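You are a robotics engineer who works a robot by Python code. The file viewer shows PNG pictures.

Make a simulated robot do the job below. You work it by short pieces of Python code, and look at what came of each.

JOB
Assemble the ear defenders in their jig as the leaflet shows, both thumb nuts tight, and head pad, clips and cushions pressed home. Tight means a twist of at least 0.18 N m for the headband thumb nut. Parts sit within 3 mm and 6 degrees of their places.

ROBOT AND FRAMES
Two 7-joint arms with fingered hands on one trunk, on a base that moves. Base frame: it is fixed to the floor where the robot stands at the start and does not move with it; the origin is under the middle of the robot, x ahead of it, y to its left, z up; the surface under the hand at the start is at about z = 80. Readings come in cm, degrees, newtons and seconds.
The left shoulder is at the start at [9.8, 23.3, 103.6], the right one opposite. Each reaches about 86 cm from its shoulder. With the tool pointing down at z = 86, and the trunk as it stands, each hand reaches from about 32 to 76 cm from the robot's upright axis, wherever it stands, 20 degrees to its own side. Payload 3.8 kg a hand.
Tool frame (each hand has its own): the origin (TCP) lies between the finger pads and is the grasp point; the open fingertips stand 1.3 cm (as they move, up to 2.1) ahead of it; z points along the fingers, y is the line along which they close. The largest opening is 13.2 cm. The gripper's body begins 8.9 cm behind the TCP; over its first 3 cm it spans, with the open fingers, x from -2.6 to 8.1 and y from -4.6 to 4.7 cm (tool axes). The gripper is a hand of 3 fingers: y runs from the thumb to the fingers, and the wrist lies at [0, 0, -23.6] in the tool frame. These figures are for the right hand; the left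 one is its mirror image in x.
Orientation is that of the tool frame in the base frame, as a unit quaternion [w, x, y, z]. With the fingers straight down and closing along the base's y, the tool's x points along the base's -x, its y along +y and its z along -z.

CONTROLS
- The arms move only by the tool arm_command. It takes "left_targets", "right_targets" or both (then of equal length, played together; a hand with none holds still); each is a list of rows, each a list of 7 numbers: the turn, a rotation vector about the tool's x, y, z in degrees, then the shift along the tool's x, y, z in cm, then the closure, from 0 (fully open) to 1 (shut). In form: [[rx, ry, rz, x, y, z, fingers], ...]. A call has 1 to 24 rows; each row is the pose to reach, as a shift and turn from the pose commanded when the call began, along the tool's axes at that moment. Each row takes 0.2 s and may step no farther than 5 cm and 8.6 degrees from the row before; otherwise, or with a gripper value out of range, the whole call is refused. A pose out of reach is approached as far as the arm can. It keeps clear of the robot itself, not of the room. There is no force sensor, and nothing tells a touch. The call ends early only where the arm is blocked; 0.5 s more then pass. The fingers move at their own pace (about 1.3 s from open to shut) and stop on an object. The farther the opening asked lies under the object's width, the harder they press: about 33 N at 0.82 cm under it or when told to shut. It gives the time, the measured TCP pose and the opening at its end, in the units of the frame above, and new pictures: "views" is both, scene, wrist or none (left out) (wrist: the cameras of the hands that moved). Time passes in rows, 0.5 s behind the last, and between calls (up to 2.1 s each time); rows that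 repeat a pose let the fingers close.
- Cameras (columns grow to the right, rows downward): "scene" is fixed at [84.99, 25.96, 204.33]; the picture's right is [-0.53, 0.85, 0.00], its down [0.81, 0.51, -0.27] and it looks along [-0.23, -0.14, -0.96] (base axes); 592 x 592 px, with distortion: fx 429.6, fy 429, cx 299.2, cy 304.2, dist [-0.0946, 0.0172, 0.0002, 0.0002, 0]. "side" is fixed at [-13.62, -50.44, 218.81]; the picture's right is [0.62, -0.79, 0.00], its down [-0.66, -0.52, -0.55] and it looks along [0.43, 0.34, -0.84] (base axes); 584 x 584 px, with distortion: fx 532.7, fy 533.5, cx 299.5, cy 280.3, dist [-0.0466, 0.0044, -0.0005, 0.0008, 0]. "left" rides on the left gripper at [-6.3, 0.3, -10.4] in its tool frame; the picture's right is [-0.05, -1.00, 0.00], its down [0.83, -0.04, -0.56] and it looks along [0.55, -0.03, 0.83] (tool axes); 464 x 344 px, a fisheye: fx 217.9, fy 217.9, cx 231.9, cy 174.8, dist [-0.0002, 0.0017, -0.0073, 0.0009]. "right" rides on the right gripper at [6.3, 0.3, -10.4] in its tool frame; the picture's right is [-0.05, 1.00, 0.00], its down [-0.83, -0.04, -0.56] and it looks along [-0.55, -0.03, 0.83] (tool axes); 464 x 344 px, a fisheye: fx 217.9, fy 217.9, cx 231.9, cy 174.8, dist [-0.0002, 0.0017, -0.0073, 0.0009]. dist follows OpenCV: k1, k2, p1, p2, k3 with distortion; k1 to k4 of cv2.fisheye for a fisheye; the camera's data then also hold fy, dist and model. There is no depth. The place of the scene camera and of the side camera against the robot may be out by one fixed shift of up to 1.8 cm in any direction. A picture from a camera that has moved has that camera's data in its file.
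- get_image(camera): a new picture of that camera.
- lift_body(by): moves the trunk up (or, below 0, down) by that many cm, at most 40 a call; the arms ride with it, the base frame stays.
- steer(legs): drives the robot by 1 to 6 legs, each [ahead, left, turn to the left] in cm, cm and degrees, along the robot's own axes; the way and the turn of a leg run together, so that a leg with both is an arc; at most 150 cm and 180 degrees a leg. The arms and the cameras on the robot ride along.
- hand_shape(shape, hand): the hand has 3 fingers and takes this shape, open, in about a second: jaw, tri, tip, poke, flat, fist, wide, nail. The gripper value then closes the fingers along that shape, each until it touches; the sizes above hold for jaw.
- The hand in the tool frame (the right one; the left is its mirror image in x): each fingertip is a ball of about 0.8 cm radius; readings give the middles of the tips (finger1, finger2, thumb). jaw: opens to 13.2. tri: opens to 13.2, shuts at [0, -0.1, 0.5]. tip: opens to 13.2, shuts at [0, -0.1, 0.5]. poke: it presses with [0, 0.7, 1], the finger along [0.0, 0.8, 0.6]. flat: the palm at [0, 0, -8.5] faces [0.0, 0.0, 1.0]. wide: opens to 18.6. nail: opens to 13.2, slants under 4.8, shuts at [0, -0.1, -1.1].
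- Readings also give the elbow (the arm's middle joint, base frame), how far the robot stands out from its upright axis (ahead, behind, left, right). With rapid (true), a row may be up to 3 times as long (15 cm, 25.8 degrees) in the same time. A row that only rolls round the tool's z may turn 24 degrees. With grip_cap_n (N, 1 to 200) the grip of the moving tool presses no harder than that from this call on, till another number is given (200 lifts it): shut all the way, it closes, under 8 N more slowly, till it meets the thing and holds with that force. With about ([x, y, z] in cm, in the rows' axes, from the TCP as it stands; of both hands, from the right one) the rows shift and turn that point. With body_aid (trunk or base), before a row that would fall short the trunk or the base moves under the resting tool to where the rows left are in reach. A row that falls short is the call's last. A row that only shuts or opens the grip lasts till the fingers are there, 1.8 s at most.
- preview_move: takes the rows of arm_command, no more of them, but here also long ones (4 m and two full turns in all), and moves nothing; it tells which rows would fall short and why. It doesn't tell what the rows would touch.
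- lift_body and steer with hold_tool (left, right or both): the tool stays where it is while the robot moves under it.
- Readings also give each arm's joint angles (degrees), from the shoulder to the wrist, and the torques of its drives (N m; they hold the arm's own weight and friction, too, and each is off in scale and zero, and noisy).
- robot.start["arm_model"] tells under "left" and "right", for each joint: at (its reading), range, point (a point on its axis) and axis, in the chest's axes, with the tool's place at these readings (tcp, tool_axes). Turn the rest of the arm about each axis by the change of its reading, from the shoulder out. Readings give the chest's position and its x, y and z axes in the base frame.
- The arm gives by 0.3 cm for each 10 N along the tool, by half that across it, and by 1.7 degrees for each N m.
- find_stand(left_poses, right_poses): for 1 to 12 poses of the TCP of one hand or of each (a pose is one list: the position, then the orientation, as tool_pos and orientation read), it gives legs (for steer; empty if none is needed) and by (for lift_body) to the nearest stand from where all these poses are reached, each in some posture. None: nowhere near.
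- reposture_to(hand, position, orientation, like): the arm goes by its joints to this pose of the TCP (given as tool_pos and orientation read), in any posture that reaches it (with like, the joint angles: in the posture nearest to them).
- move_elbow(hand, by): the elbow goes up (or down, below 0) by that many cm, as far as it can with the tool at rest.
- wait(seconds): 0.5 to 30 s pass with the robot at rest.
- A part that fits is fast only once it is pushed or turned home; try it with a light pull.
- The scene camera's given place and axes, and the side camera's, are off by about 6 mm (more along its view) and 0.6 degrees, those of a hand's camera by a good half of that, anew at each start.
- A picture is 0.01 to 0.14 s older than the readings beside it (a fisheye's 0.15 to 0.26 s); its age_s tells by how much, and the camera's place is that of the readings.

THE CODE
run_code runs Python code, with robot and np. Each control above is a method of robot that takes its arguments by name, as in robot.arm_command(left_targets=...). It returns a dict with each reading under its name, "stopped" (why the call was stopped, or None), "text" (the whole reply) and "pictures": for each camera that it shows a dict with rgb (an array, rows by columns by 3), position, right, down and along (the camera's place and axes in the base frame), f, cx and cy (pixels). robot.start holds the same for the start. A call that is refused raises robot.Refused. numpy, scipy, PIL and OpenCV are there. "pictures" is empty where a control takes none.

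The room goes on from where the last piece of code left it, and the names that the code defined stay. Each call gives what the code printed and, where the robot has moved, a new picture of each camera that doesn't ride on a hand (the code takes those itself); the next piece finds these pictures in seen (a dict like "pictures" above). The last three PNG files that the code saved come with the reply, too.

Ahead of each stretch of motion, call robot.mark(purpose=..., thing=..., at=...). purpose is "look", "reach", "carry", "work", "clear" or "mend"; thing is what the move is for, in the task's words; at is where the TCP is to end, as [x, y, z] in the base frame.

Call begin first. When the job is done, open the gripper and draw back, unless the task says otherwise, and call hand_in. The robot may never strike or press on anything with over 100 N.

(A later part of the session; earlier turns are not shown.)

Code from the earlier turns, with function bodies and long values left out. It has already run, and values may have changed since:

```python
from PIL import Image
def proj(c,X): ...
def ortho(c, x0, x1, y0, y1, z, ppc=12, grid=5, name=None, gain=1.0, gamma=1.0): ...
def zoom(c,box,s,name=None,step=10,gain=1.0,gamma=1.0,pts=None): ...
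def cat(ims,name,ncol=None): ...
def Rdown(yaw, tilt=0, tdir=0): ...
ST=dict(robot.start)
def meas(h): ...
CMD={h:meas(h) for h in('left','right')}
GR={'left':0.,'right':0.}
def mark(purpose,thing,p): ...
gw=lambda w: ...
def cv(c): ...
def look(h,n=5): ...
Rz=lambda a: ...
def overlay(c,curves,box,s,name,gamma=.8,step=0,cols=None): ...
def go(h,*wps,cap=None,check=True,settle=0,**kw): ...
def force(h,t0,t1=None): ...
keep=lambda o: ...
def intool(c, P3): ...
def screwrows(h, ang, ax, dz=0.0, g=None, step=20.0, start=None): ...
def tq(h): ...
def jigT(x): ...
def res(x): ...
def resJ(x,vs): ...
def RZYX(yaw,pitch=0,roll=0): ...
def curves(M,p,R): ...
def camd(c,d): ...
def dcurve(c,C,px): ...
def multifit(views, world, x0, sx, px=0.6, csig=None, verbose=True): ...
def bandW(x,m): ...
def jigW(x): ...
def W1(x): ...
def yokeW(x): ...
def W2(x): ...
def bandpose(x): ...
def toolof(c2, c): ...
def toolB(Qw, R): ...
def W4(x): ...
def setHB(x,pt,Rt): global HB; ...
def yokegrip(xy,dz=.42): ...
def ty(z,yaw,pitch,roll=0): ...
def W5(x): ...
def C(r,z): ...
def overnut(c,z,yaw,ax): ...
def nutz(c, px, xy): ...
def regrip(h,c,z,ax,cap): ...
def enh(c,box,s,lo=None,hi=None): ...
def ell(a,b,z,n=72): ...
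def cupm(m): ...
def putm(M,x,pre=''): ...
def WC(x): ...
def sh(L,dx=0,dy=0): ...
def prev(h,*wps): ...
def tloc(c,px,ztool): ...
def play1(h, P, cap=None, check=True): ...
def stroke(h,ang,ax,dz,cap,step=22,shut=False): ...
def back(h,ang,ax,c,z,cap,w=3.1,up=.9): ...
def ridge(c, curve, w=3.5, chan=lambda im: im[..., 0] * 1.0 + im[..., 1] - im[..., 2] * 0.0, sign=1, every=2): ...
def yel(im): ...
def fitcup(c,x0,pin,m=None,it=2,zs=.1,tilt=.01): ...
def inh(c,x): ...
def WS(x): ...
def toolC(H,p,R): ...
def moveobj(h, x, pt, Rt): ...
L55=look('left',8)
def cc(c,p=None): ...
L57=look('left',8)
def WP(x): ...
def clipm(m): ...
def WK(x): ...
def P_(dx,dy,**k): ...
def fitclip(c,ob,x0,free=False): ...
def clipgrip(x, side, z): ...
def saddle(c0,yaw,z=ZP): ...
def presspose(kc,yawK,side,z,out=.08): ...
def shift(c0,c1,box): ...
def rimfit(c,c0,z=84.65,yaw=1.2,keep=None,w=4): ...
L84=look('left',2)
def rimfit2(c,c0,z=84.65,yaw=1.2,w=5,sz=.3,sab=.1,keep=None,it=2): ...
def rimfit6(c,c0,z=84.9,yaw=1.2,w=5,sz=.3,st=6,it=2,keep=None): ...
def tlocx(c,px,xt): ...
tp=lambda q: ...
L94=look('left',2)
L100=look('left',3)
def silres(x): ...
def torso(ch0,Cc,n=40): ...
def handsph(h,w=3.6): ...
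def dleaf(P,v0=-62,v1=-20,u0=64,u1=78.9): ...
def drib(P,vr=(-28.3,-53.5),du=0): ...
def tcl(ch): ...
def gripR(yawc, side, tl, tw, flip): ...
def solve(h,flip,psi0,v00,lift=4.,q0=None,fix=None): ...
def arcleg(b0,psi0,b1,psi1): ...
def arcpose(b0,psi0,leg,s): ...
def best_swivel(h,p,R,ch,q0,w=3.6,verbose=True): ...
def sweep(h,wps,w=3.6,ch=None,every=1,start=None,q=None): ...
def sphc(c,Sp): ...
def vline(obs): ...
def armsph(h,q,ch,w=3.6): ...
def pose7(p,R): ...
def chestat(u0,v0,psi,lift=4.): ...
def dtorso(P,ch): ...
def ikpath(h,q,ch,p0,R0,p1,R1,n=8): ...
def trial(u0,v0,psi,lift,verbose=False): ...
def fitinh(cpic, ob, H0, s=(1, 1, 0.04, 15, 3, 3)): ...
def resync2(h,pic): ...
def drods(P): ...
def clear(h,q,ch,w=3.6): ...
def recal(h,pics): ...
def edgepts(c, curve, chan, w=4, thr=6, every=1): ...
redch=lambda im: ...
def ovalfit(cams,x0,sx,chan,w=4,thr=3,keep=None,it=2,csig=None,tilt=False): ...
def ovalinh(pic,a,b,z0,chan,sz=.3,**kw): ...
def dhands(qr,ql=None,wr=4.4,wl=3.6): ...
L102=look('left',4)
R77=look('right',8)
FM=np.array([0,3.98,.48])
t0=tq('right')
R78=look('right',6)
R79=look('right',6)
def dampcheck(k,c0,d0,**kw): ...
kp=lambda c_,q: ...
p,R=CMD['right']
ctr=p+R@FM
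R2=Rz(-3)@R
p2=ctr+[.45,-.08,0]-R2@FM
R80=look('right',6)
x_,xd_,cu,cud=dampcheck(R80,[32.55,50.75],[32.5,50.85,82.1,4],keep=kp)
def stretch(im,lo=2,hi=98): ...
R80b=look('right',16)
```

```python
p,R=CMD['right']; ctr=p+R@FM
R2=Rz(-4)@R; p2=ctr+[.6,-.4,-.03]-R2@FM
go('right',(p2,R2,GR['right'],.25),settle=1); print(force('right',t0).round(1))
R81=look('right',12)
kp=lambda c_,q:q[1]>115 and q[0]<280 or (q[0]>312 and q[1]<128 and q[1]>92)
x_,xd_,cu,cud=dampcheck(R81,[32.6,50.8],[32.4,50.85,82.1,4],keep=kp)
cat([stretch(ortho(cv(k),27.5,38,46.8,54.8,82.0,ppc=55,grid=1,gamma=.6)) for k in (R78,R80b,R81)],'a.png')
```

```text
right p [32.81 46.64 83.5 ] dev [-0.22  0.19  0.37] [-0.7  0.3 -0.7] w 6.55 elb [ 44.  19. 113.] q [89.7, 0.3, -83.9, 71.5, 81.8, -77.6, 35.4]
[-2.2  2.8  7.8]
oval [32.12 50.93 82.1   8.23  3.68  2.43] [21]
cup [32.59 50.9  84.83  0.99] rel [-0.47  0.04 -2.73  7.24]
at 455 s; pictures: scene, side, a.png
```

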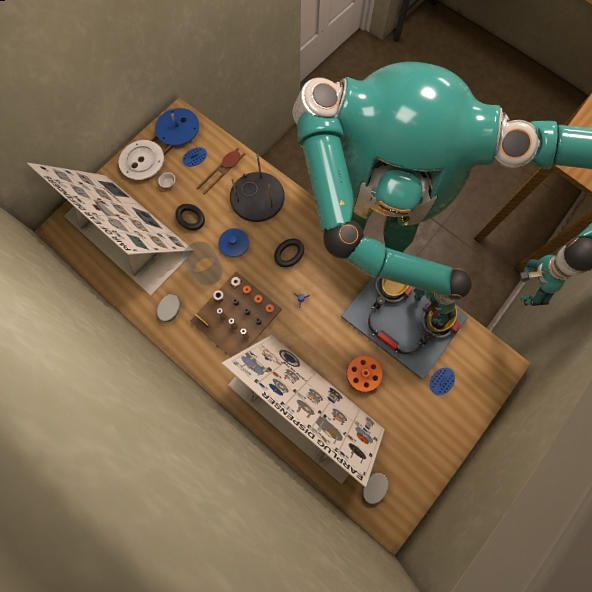

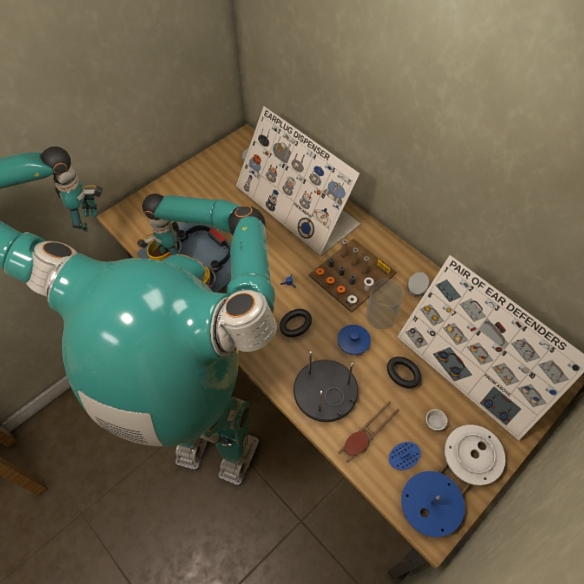

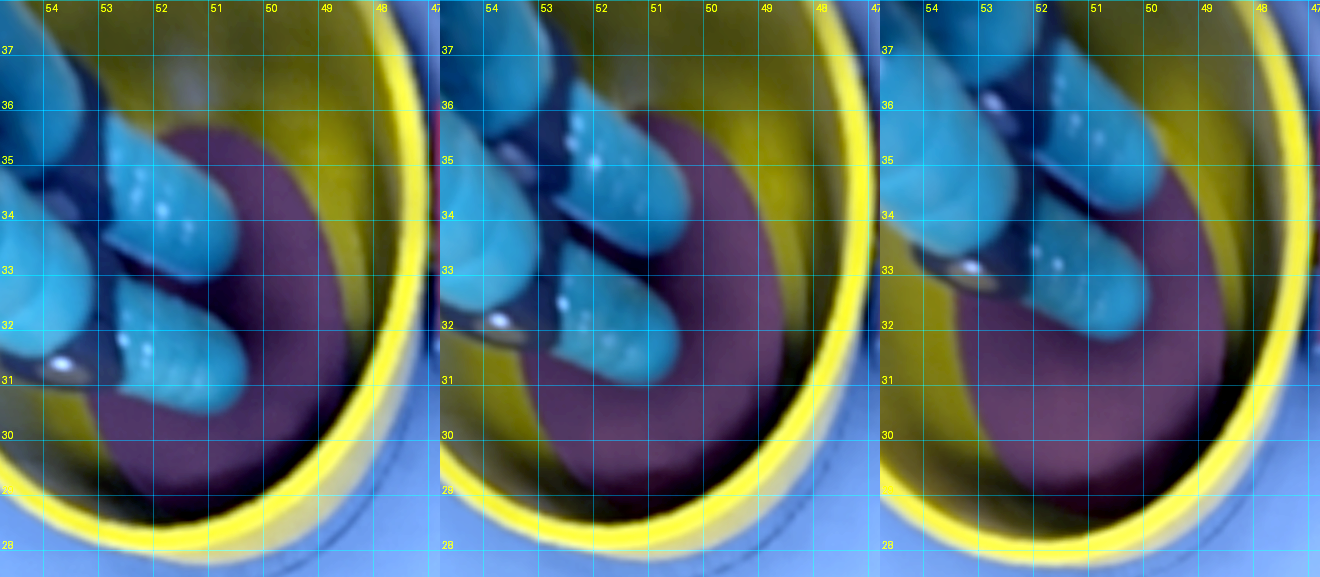

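```python
c=cv(L102)
cat([zoom(c,np.array([135,120,205,195]),9,None,gamma=.6,step=0),zoom(c,np.array([250,135,320,210]),9,None,gamma=.6,step=0)],'a.png')
cat([zoom(cv(L55),np.array([60,115,140,195]),8,None,gamma=.6,step=10),zoom(cv(L55),np.array([310,140,390,220]),8,None,gamma=.6,step=10)],'b.png')
print(L55['tips'],L57['tips'])
for nm,k,px,xt in (('open t dist',L55,(356,173),-1.0),('open t mid',L55,(372,215),-1.1),('open f dist',L55,(89,144),-2.2),('open f mid',L55,(62,184),-2.3),('9 t dist',L57,(339.3,173.6),-1.),('9 f dist',L57,(104,144),-2.2)): print(nm,tlocx(k,px,xt).round(2))
print([k for k in robot.start.keys()]); print(robot.start['text'][:1500])
```

```text
[[-1.27, 6.54, 0.63], [1.17, 6.62, 0.56], [0.0, -6.7, 0.42]] [[-1.22, 5.2, 0.47], [1.14, 5.2, 0.52], [-0.01, -5.62, 0.35]]
open t dist [-1.   -6.73 -1.92]
open t mid [-1.1  -5.85 -5.1 ]
open f dist [-2.2   6.39 -2.19]
open f mid [-2.3   5.57 -5.42]
9 t dist [-1.   -5.63 -2.06]
9 f dist [-2.2   5.48 -2.21]
['stopped', 'text', 't', 'left_tool_pos', 'left_orientation', 'left_gripper_width', 'left_shape', 'left_fingertips', 'left_joint angles', 'left_joint torques', 'left_elbow', 'right_tool_pos', 'right_orientation', 'right_gripper_width', 'right_shape', 'right_fingertips', 'right_joint angles', 'right_joint torques', 'right_elbow', 'trunk travel left (down, up)', 'robot x, y, heading', 'stands out', 'chest position', 'chest axes', 'pictures', 'arm_model']
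t: 0.0
left_tool_pos: [42.36, 25.03, 106.2]
left_orientation: [0.0, 0.0, 1.0, 0.0]
left_gripper_width: 13.18
left_shape: jaw
left_fingertips: [[-1.11, 7.4, 0.5], [1.18, 7.32, 0.48], [-0.03, -7.48, 0.35]]
left_joint angles: [136.7, 84.1, -62.6, 106.5, -58.8, 115.2, -27.6]
left_joint torques: [8.69, 0.19, 6.41, -2.56, -0.08, -0.04, -0.1]
left_elbow: [28.39, 46.95, 115.66]
right_tool_pos: [36.91, -4.45, 102.53]
right_orientation: [0.001, 0.0, 1.0, 0.001]
right_gripper_width: 13.2
right_shape: jaw
right_fingertips: [[1.15, 7.41, 0.5], [-1.24, 7.36, 0.48], [0.01, -7.5, 0.32]]
right_joint angles: [129.2, 46.7, -46.6, 110.7, 116.7, -115.2, 12.5]
right_joint torques: [17.47, 0.89, 6.58, -2.61, 0.08, 0.0, 0.13]
right_elbow: [40.33, -30.95, 112.32]
trunk travel left (down, up): [-32.5, 15.7]
robot x, y, heading: [-0.27, 0.29, -0.2]
stands out: [51.1, 28.3, 54.1, 37.5]
chest position: [5.14, -0.09, 102.5]
chest axes: [[0.8578, 0.0, -0.514], [0.0, 1.0, 0.0], [0.514, 0.0, 0.8578]]
at 455 s; pictures: a.png, b.png
```

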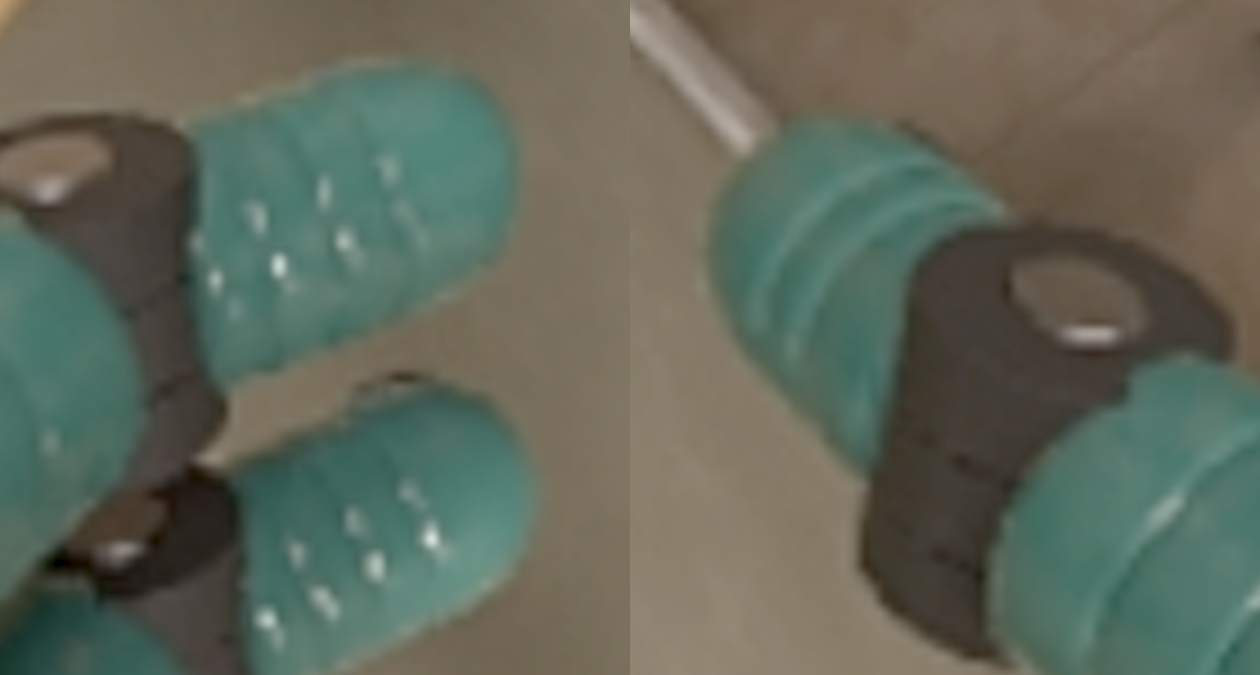

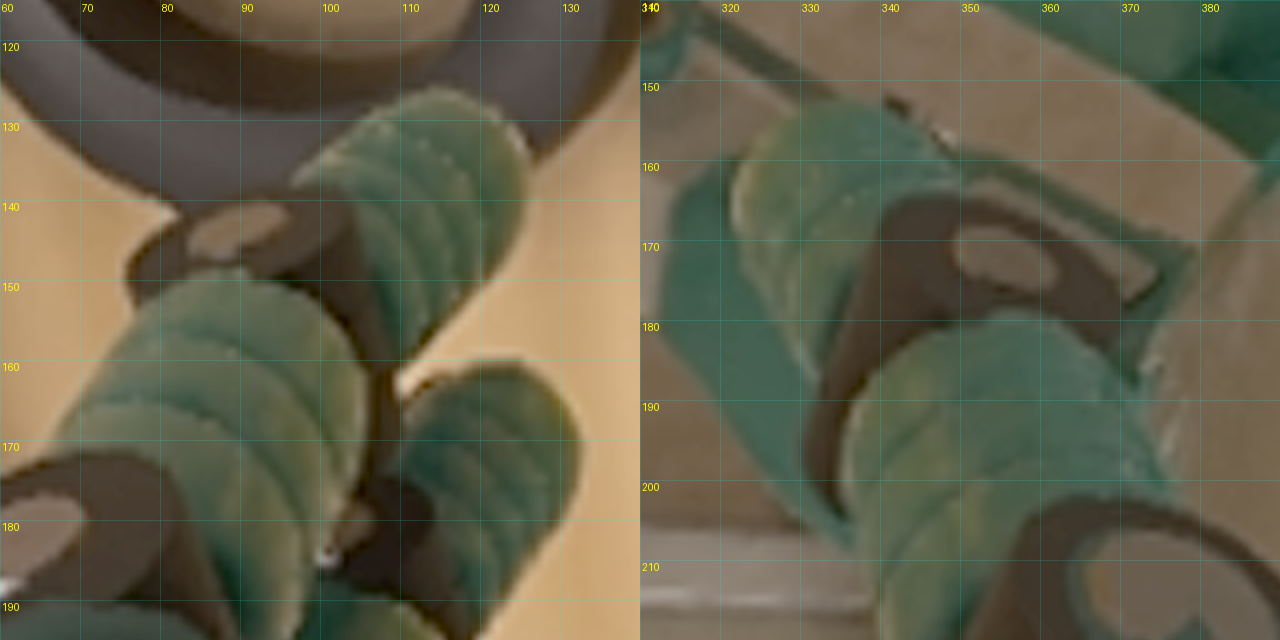

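```python
p,R=CMD['right']; ctr=p+R@FM
FM2=np.array([0,6.6,.58]); R1=Rdown(33); g2=gw(11.7)
tgt=np.array([32.0,50.9,82.1+.8]); pd=tgt-R1@FM2
mark('mend','first damper: slide it to the middle of the cup',pd)
go('right',(p+[0,0,3.4],R,GR['right'],2.5),(pd+[0,0,3.4],R1,g2,1.5),settle=3)
R82=look('right',10); c=cv(R82); print(ST['right_fingertips'])
x_,xd_,cu,cud=dampcheck(R82,[32.6,50.85],[32.2,50.9,82.1,7],keep=lambda c_,q:c_['rgb'][int(q[1]),int(q[0]),1]<c_['rgb'][int(q[1]),int(q[0]),0]*.93)
overlay(c,[cu,cud],np.array([240,40,400,200]),5.5,'a.png',gamma=.6)
stretch(ortho(c,27.5,38,46.8,54.8,82.0,ppc=55,grid=1,gamma=.6)).save('b.png')
```

```text
right p [35.64 45.36 86.95] dev [ 0.04 -0.    0.07] [-0.1 -0.1 -0.2] w 11.48 elb [ 47.  18. 116.] q [92.6, 5.8, -82.2, 75.8, 85.1, -80.0, -5.7]
[[1.26, 6.56, 0.46], [-1.29, 6.62, 0.55], [-0.05, -6.81, 0.39]]
oval [32.39 51.14 81.84  1.97  3.68  2.43] [58]
cup [32.64 50.88 84.91  1.69] rel [-0.25  0.26 -3.07  0.29]
at 458 s; pictures: scene, side, a.png, b.png
```

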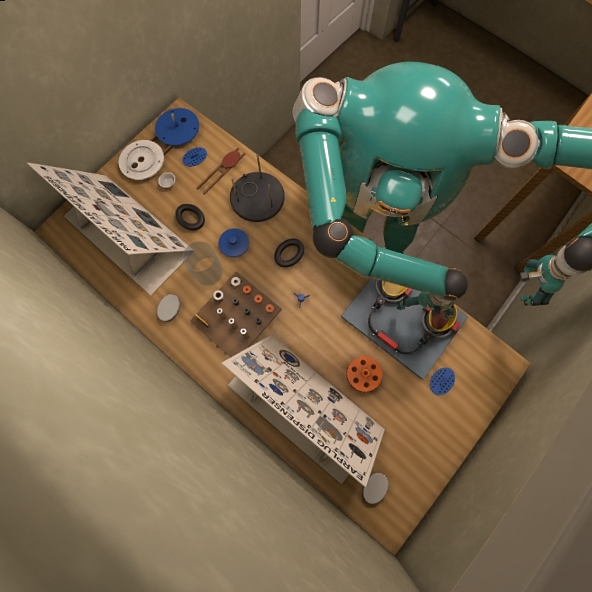

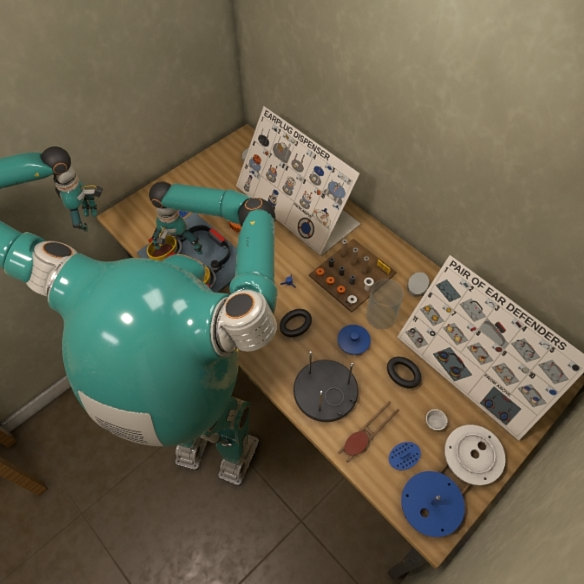

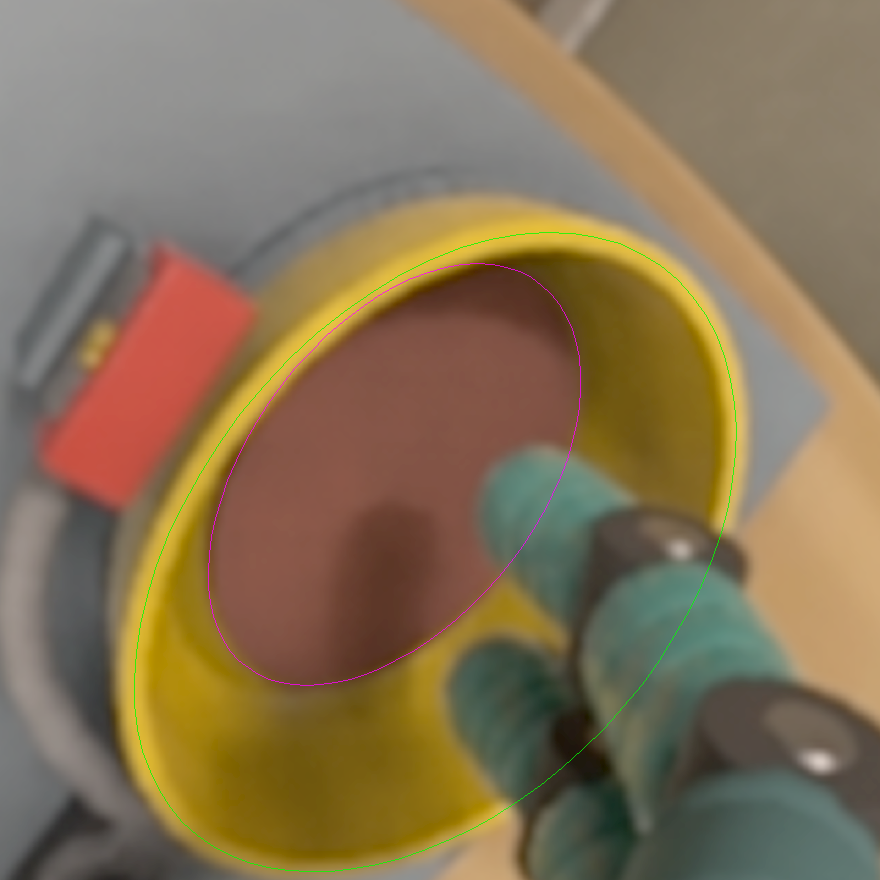

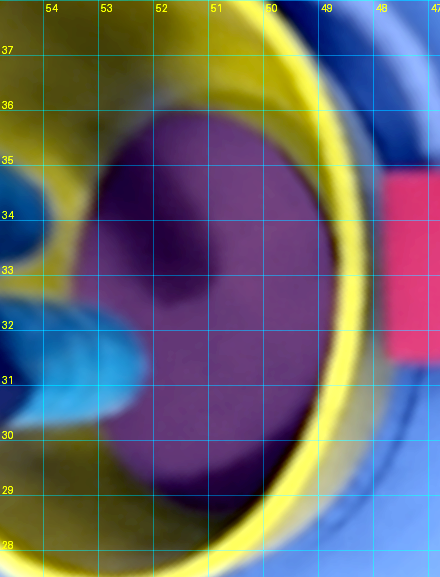

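```python
p,R=CMD['right']; pd=np.r_[p[:2]+[.3,.1],83.65]
go('right',(pd+[0,0,.5],R,GR['right'],2),(pd,R,GR['right'],.6),settle=1); t0=tq('right'); z0=meas('right')[0][2]-pd[2]
for i in range(4):
    pd=pd-[0,0,.13]; go('right',(pd,R,GR['right'],.4)); f=force('right',t0); print(f.round(1))
    if f[2]>2.5: break
R83=look('right',10)
ctr=pd+R@FM2; R2=Rz(-2.5)@R; p2=ctr+[.33,-.22,0]-R2@FM2
go('right',(p2,R2,GR['right'],.2),settle=1); print(force('right',t0).round(1))
R84=look('right',10)
cat([stretch(ortho(cv(k),27.5,38,46.8,54.8,82.0,ppc=55,grid=1,gamma=.6)) for k in (R82,R83,R84)],'b.png')
cat([zoom(cv(k),np.array([255,70,415,230]),4.2,None,gamma=.6,step=20) for k in (R83,R84)],'a.png')
```

```text
right p [35.79 45.63 83.66] dev [-0.1   0.16  0.01] [-0.1 -0.1 -0.2] w 11.45 elb [ 46.  18. 114.] q [89.7, 4.1, -84.2, 72.8, 82.8, -77.8, -7.1]
right p [35.99 45.52 83.55] dev [0.09 0.06 0.03] [-0.1 -0.1 -0.2] w 11.45 elb [ 46.  18. 114.] q [89.6, 4.1, -84.3, 72.7, 82.8, -77.7, -7.1]
[0.5 0.2 0.4]
right p [35.83 45.58 83.44] dev [-0.07  0.12  0.05] [-0.1 -0.1 -0.2] w 11.45 elb [ 46.  18. 114.] q [89.4, 4.0, -84.4, 72.5, 82.6, -77.5, -7.2]
[ 0.4 -0.3  0.3]
right p [35.89 45.42 83.24] dev [-0.   -0.05 -0.02] [-0.4 -0.2 -0.2] w 11.45 elb [ 46.  18. 113.] q [89.2, 4.0, -84.4, 72.5, 82.5, -77.3, -7.3]
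[ 0.1 -0.2  3.5]
right p [35.8  45.35 83.29] dev [-0.18  0.25  0.03] [-0.7 -0.1  0.1] w 11.68 elb [ 46.  17. 113.] q [88.8, 4.8, -84.3, 74.0, 82.1, -77.2, -3.9]
[-0.8  0.6  3.1]
at 462 s; pictures: scene, side, b.png, a.png
```

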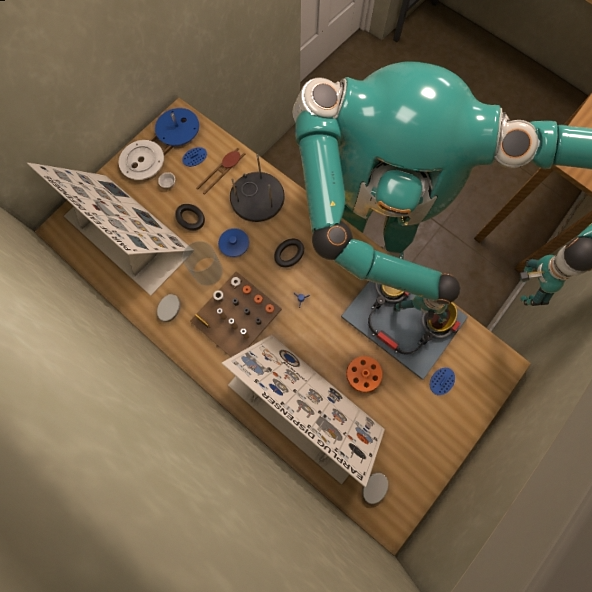

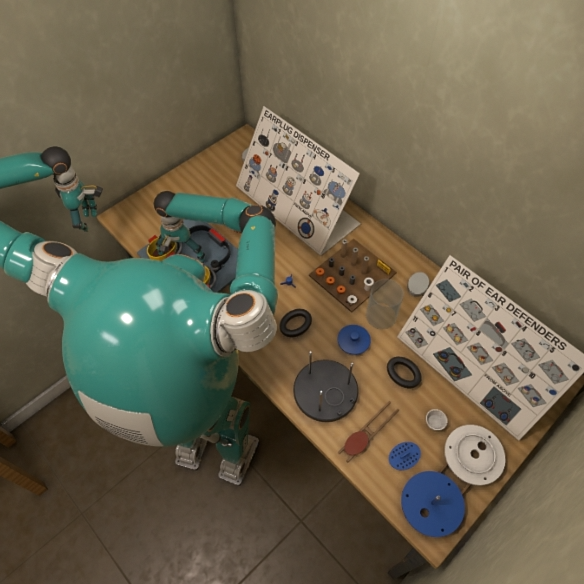

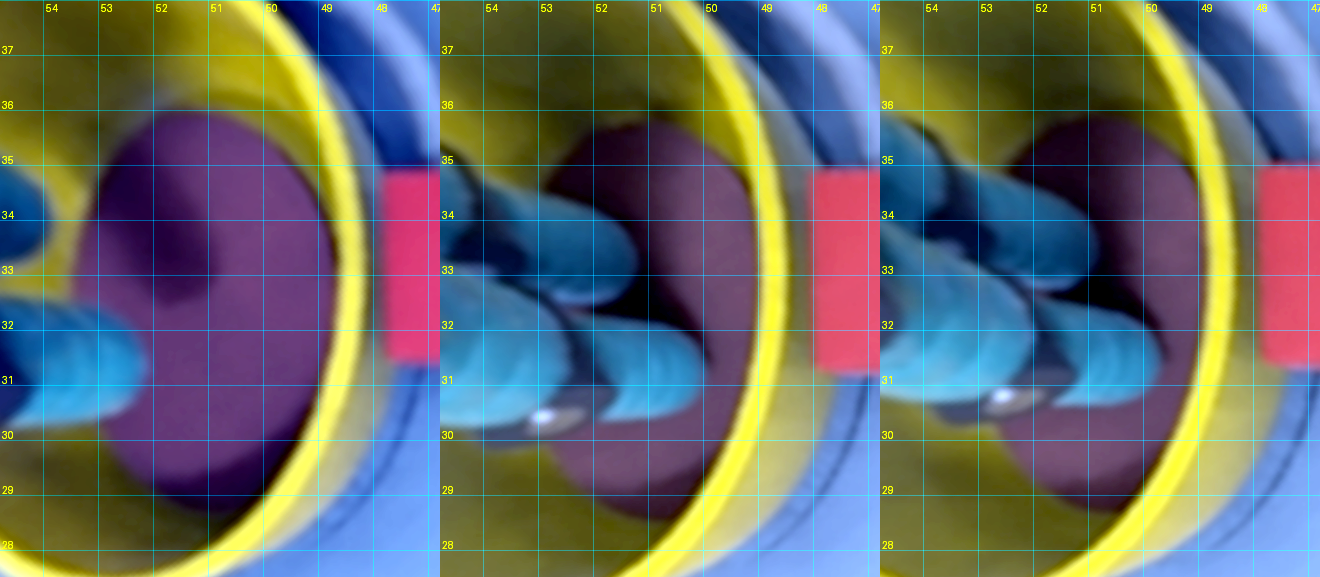

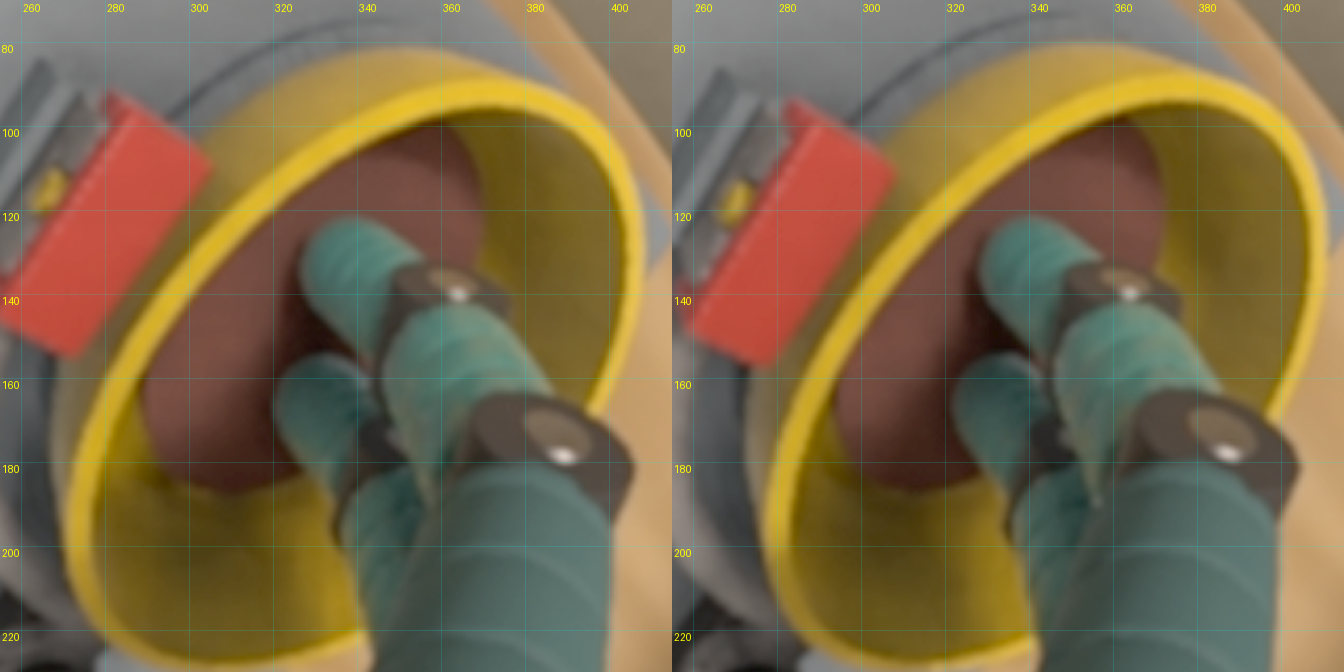

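```python
def notfinger(c_,q,r=3):
    a=c_['rgb'][max(0,int(q[1])-r):int(q[1])+r+1,max(0,int(q[0])-r):int(q[0])+r+1].astype(float)
    return not ((a[...,1]>a[...,0]*1.02).any() or ((a[...,0]>150)&(a[...,1]>115)).any())
def dampcheck(k,c0,d0,keep=notfinger,dz=-2.92,show_=False):
    c=cv(k); x_,cu,pts=rimfit2(c,c0,z=84.9,sz=.1,sab=.01)
    xd_,cud=ovalfit([c],np.r_[d0[:2],x_[2]+dz,d0[2],3.68,2.43],[1,1,.01,6,.001,.001],redch,w=4,thr=2.5,keep=keep); print('cup',x_[:4].round(2),'rel',(xd_[:4]-x_[:4]).round(2)); return x_,xd_,cu,cud
ims=[]
for k in (R77,R82,R83,R84):
    x_,xd_,cu,cud=dampcheck(k,[32.6,50.85],[32.3,50.95,4]); uv=proj(cv(k),x_[:3]); b=np.round(np.r_[uv-75,uv+75])
    ims.append(overlay(cv(k),[cu,cud],b,4,None,gamma=.6))
cat(ims,'a.png',2)
```

```text
oval [32.17 50.86 81.98  5.35  3.68  2.43] [71]
cup [32.68 50.74 84.9   1.15] rel [-0.51  0.12 -2.92  4.2 ]
oval [32.33 51.   81.99  4.79  3.68  2.43] [42]
cup [32.64 50.88 84.91  1.69] rel [-0.31  0.12 -2.92  3.1 ]
oval [32.12 50.89 82.05  5.63  3.68  2.43] [29]
cup [32.48 50.78 84.97  2.06] rel [-0.36  0.11 -2.92  3.57]
oval [32.25 50.76 81.91  5.21  3.68  2.43] [28]
cup [32.57 50.66 84.83  1.93] rel [-0.32  0.1  -2.92  3.27]
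at 462 s; pictures: a.png
```

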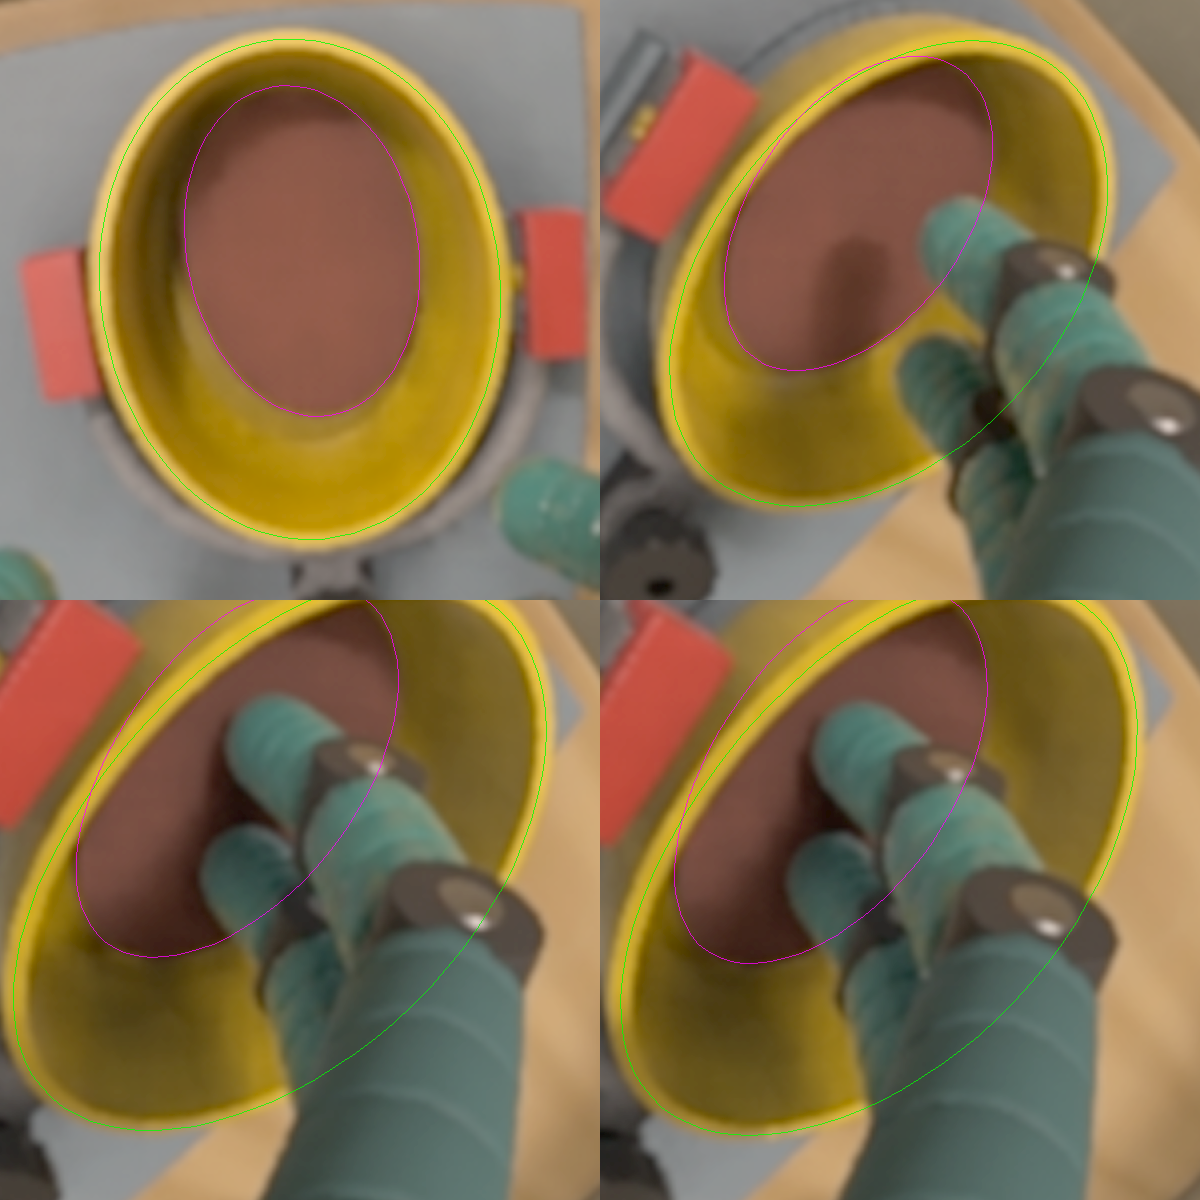

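```python
p,R=CMD['right']; p2=p+[.4,-.05,-.03]
go('right',(p2,R,GR['right'],.2),settle=1); print(force('right',t0).round(1),ST['right_fingertips'])
R85=look('right',10)
x_,xd_,cu,cud=dampcheck(R85,[32.6,50.8],[32.4,50.85,4])
cat([zoom(cv(k),np.array([255,70,415,230]),4.2,None,gamma=.6,step=20) for k in (R84,R85)],'a.png')
```

```text
right p [36.29 45.01 83.19] dev [-0.09 -0.03 -0.04] [-0.6 -0.1  0.1] w 11.67 elb [ 46.  18. 114.] q [88.7, 5.4, -84.3, 74.2, 82.1, -77.3, -4.4]
[-0.6  0.8  0.7] [[1.23, 6.82, 0.5], [-1.27, 6.59, 0.45], [-0.05, -6.81, 0.39]]
oval [32.42 50.93 82.07  4.28  3.68  2.43] [27]
cup [32.67 50.75 85.    1.84] rel [-0.25  0.17 -2.92  2.43]
at 464 s; pictures: scene, side, a.png
```

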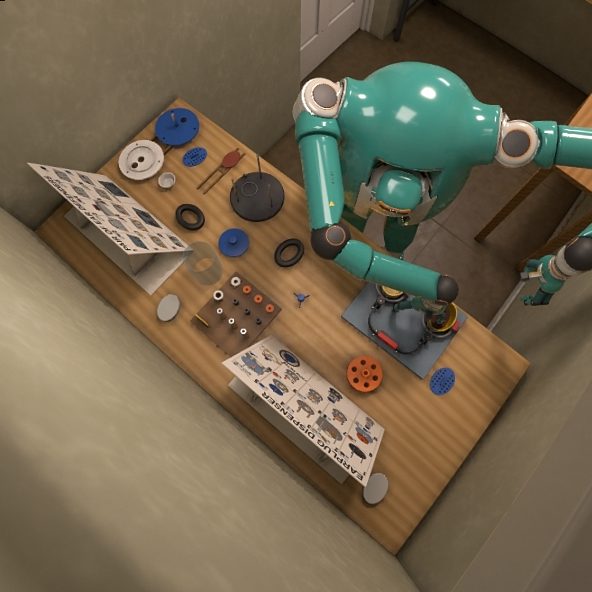

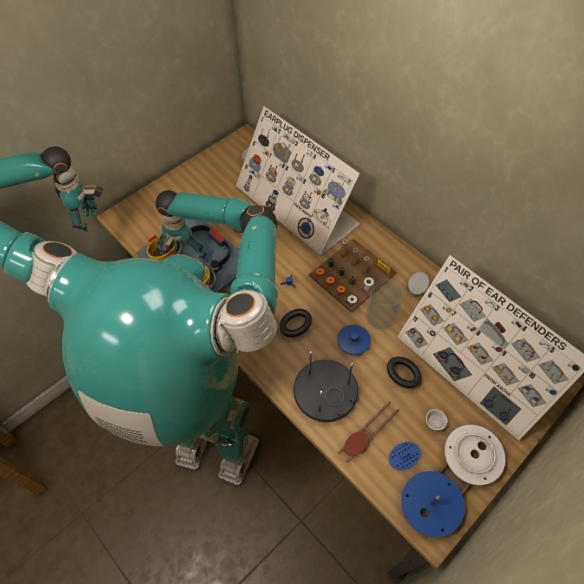

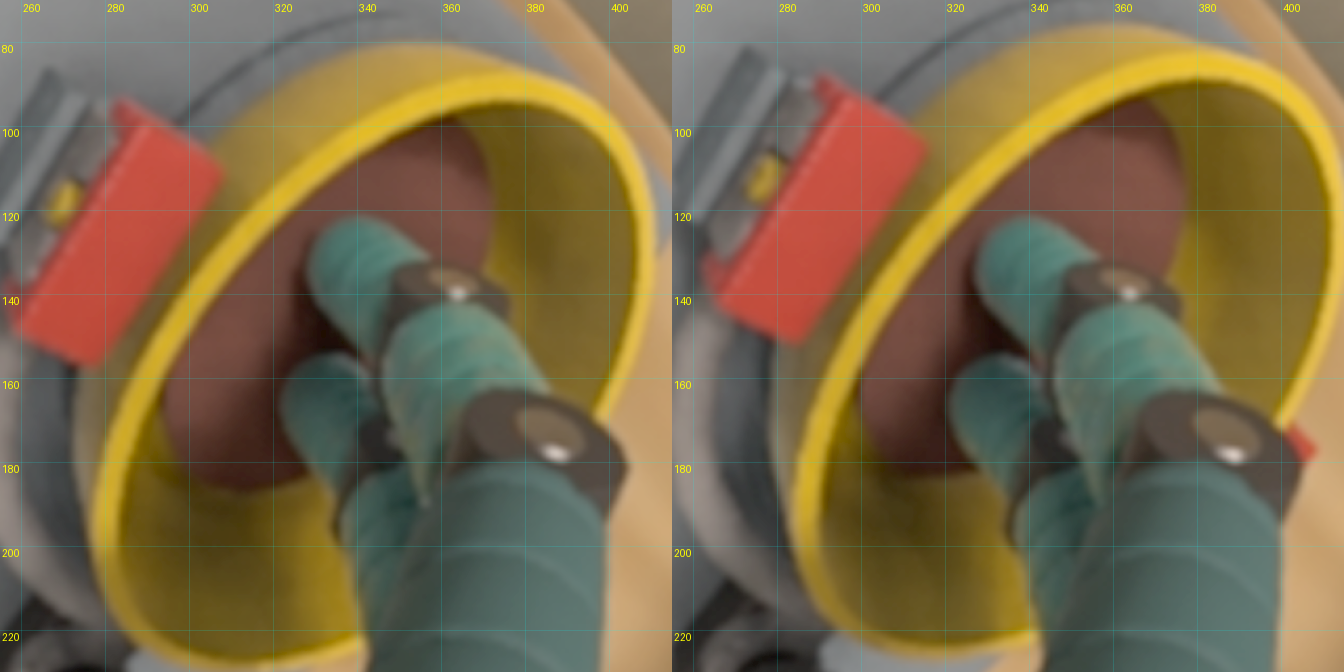

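```python
p,R=CMD['right']; p1=p+[0,0,-.28]
go('right',(p1,R,GR['right'],.4)); print(force('right',t0).round(1))
R86=look('right',10); dampcheck(R86,[32.6,50.8],[32.4,50.85,4])
go('right',(p1+[.42,-.25,0],R,GR['right'],.2),settle=1); print(force('right',t0).round(1),ST['right_fingertips'])
R87=look('right',10)
x_,xd_,cu,cud=dampcheck(R87,[32.6,50.8],[32.5,50.8,4])
cat([zoom(cv(k),np.array([255,65,415,225]),4.2,None,gamma=.6,step=20) for k in (R86,R87)],'a.png')
```

```text
right p [36.26 45.11 83.16] dev [-0.12  0.07  0.21] [-1.  -0.1  0.1] w 11.63 elb [ 47.  17. 113.] q [88.4, 5.5, -84.2, 74.2, 81.9, -76.8, -4.5]
[-0.6 -0.3  9.2]
oval [32.19 50.93 82.02  3.34  3.68  2.43] [20]
cup [32.47 50.76 84.94  1.69] rel [-0.28  0.17 -2.92  1.65]
right p [36.49 45.02 83.1 ] dev [-0.31  0.23  0.15] [-1.3 -0.  -0.1] w 11.75 elb [ 47.  17. 113.] q [88.3, 6.1, -84.2, 74.8, 81.8, -76.7, -4.8]
[-2.3  1.6  5.2] [[1.19, 6.78, 0.46], [-1.28, 6.82, 0.44], [-0.05, -6.81, 0.39]]
oval [32.43 50.92 82.12 -5.01  3.68  2.43] [23]
cup [32.53 50.88 85.03  1.84] rel [-0.1   0.04 -2.91 -6.85]
at 466 s; pictures: scene, side, a.png
```

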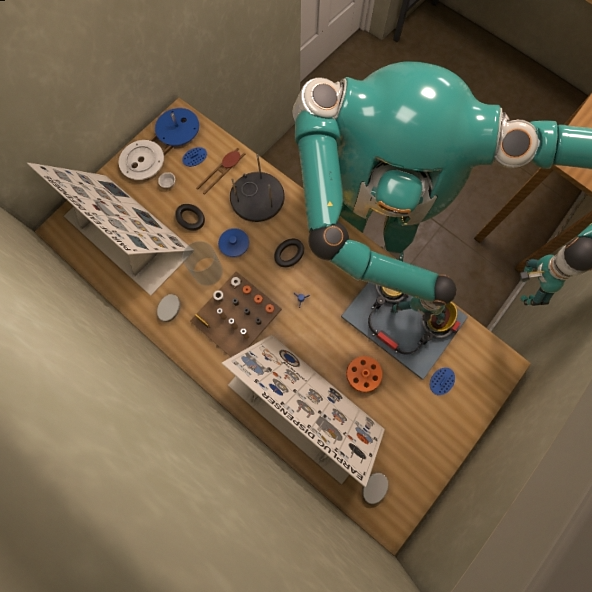

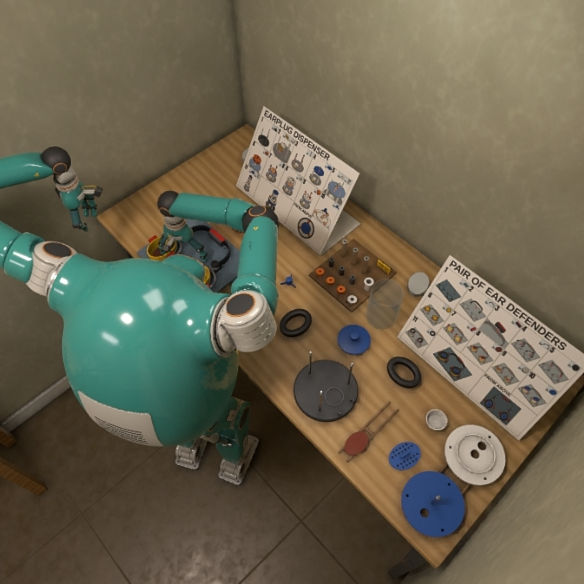

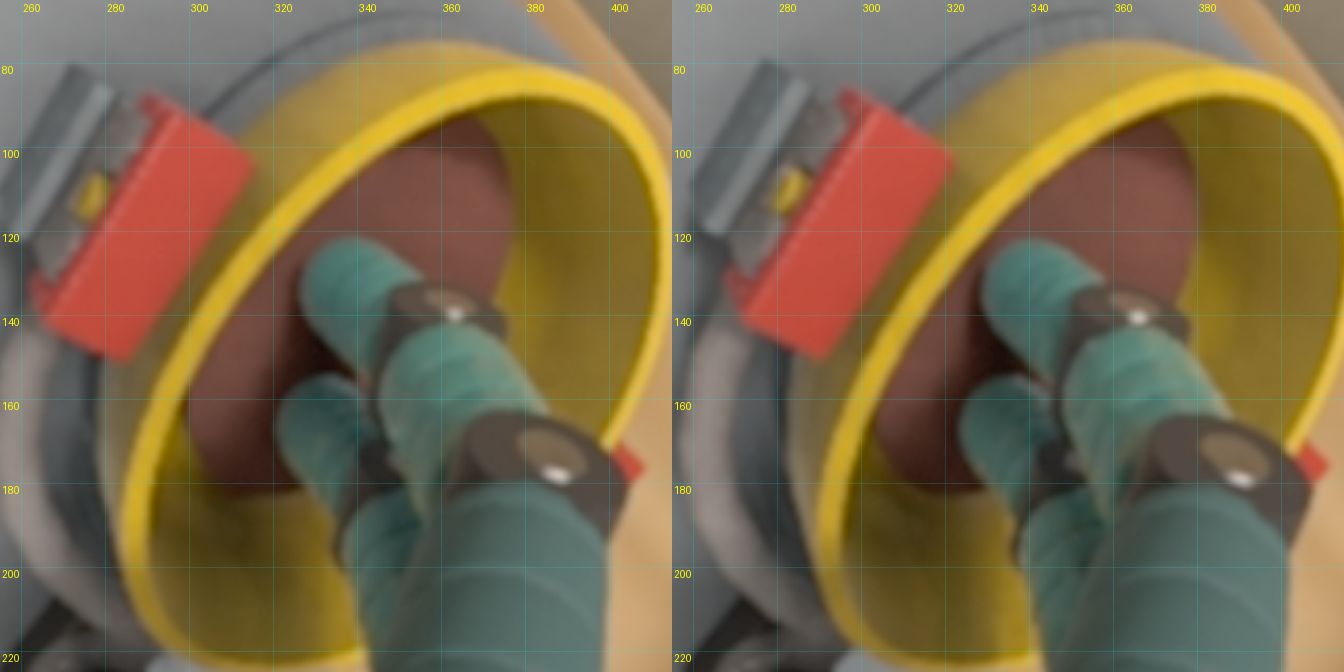

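```python
p,R=CMD['right']
go('right',(p+[-.1,.1,.5],R,GR['right'],1),(p+[0,0,3.8],R,GR['right'],2.5),([38,47.5,90.5],Rdown(10),gw(9),2.5),settle=3)
R88=look('right',12); c=cv(R88)
x_,xd_,cu,cud=dampcheck(R88,[32.6,50.8],[32.45,50.85,3])
uv=proj(c,x_[:3]); b=np.round(np.r_[uv-80,uv+80]); overlay(c,[cu,cud],b,5.5,'a.png',gamma=.6)
cat([stretch(ortho(cv(k),27.5,38,46.8,54.8,82.0,ppc=55,grid=1,gamma=.6)) for k in (R77,R88)],'b.png')
```

```text
right p [38.14 47.53 90.39] dev [ 0.14  0.03 -0.11] [-0.3  0.2 -0.1] w 8.96 elb [ 46.  19. 117.] q [95.4, 4.9, -78.4, 68.0, 87.7, -83.5, 10.7]
oval [32.42 50.94 81.98  5.77  3.68  2.43] [73]
cup [32.67 50.86 84.9   1.44] rel [-0.25  0.08 -2.92  4.33]
at 469 s; pictures: scene, side, a.png, b.png
```

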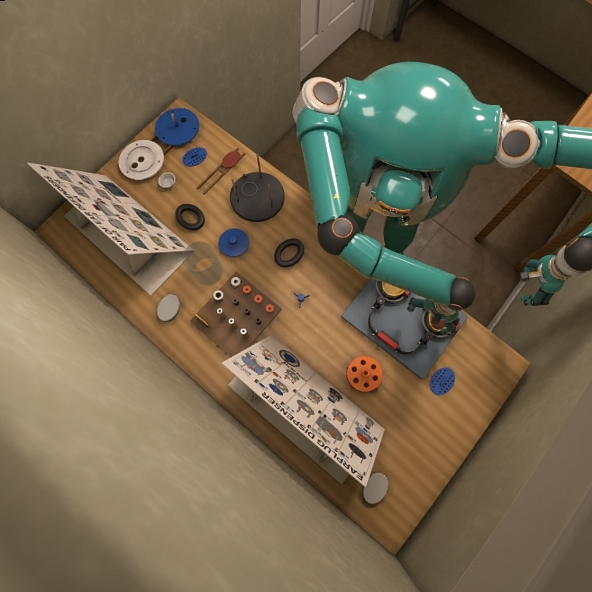

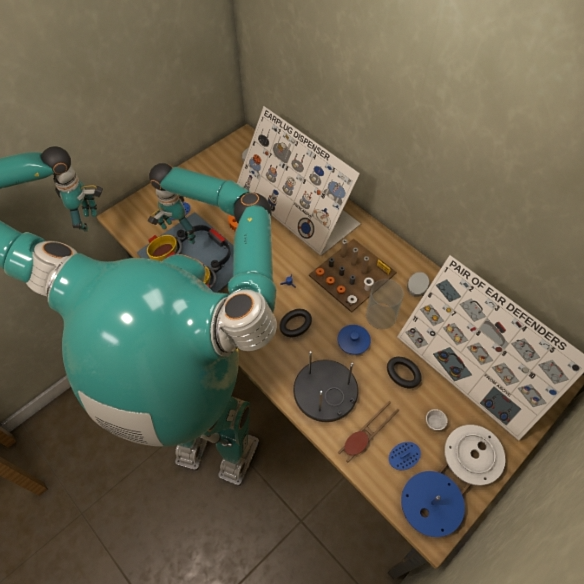

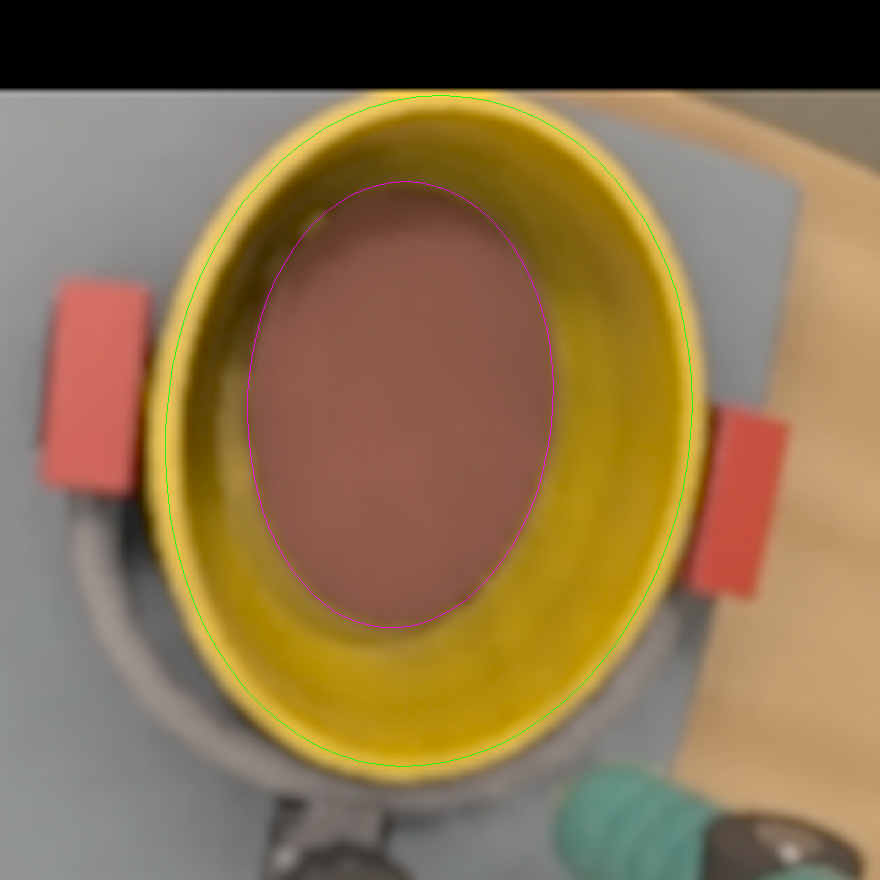

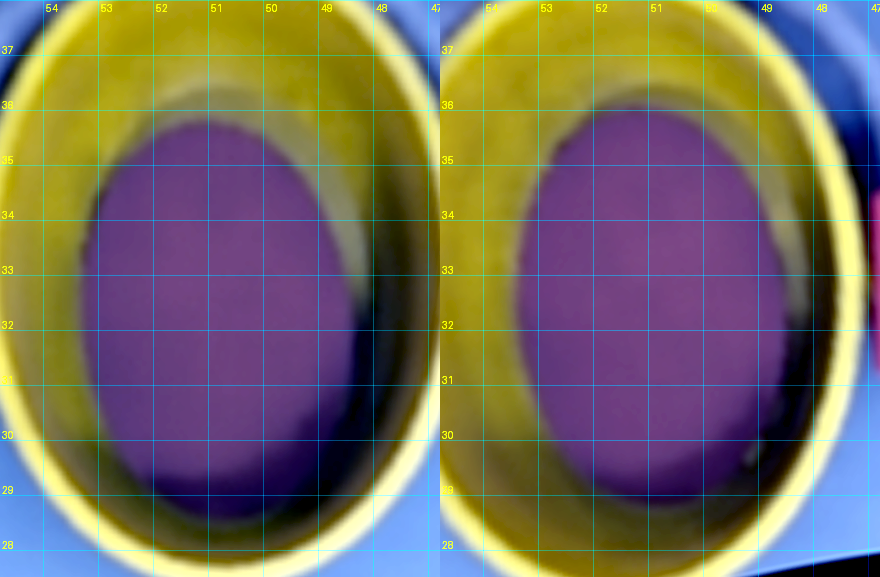

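```python
R1=Rdown(31); pd=np.array([32.35,50.95,0])-R1@FM2; pd[2]=83.0
go('right',(pd+[0,0,3.8],R1,g2,2.5),(pd+[0,0,.6],R1,g2,2),(pd+[0,0,.45],R1,g2,.5),settle=1); t0=tq('right')
go('right',(pd,R1,g2,.5)); print(force('right',t0).round(1))
R89=look('right',10); dampcheck(R89,[32.6,50.8],[32.4,50.9,5])
ctr=pd+R1@FM2; R2=Rz(-4.5)@R1; p2=ctr+[.58,-.17,-.04]-R2@FM2
go('right',(p2,R2,g2,.2),settle=1); print(force('right',t0).round(1),ST['right_fingertips'])
R90=look('right',10)
x_,xd_,cu,cud=dampcheck(R90,[32.6,50.8],[32.55,50.85,3])
cat([overlay(cv(k),[cud] if k is R90 else [],np.array([255,65,415,225]),4.2,None,gamma=.6,step=20) for k in (R89,R90)],'a.png')
```

```text
right p [35.7  45.46 83.43] dev [-0.05  0.17 -0.02] [-0.4  0.   0.1] w 11.68 elb [ 46.  18. 114.] q [89.5, 4.3, -84.5, 73.2, 82.8, -77.3, -4.6]
right p [35.61 45.36 83.22] dev [-0.14  0.07  0.22] [-0.8 -0.2  0. ] w 11.68 elb [ 46.  18. 113.] q [89.1, 4.4, -84.6, 73.2, 82.6, -76.8, -4.7]
[ 0.  -1.2  7.4]
oval [32.23 50.97 81.93  4.49  3.68  2.43] [29]
cup [32.54 50.84 84.85  1.62] rel [-0.31  0.14 -2.92  2.87]
right p [35.66 44.98 83.19] dev [-0.21  0.11  0.23] [-0.9 -0.  -0.4] w 11.72 elb [ 46.  17. 114.] q [88.8, 5.2, -84.5, 74.8, 82.1, -76.9, 0.1]
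[-1.6 -0.3  6.2] [[1.2, 6.7, 0.5], [-1.16, 6.77, 0.52], [-0.03, -6.85, 0.39]]
oval [32.45 50.95 81.84 -4.63  3.68  2.43] [16]
cup [32.49 50.83 84.76  1.86] rel [-0.04  0.12 -2.92 -6.49]
at 473 s; pictures: scene, side, a.png
```

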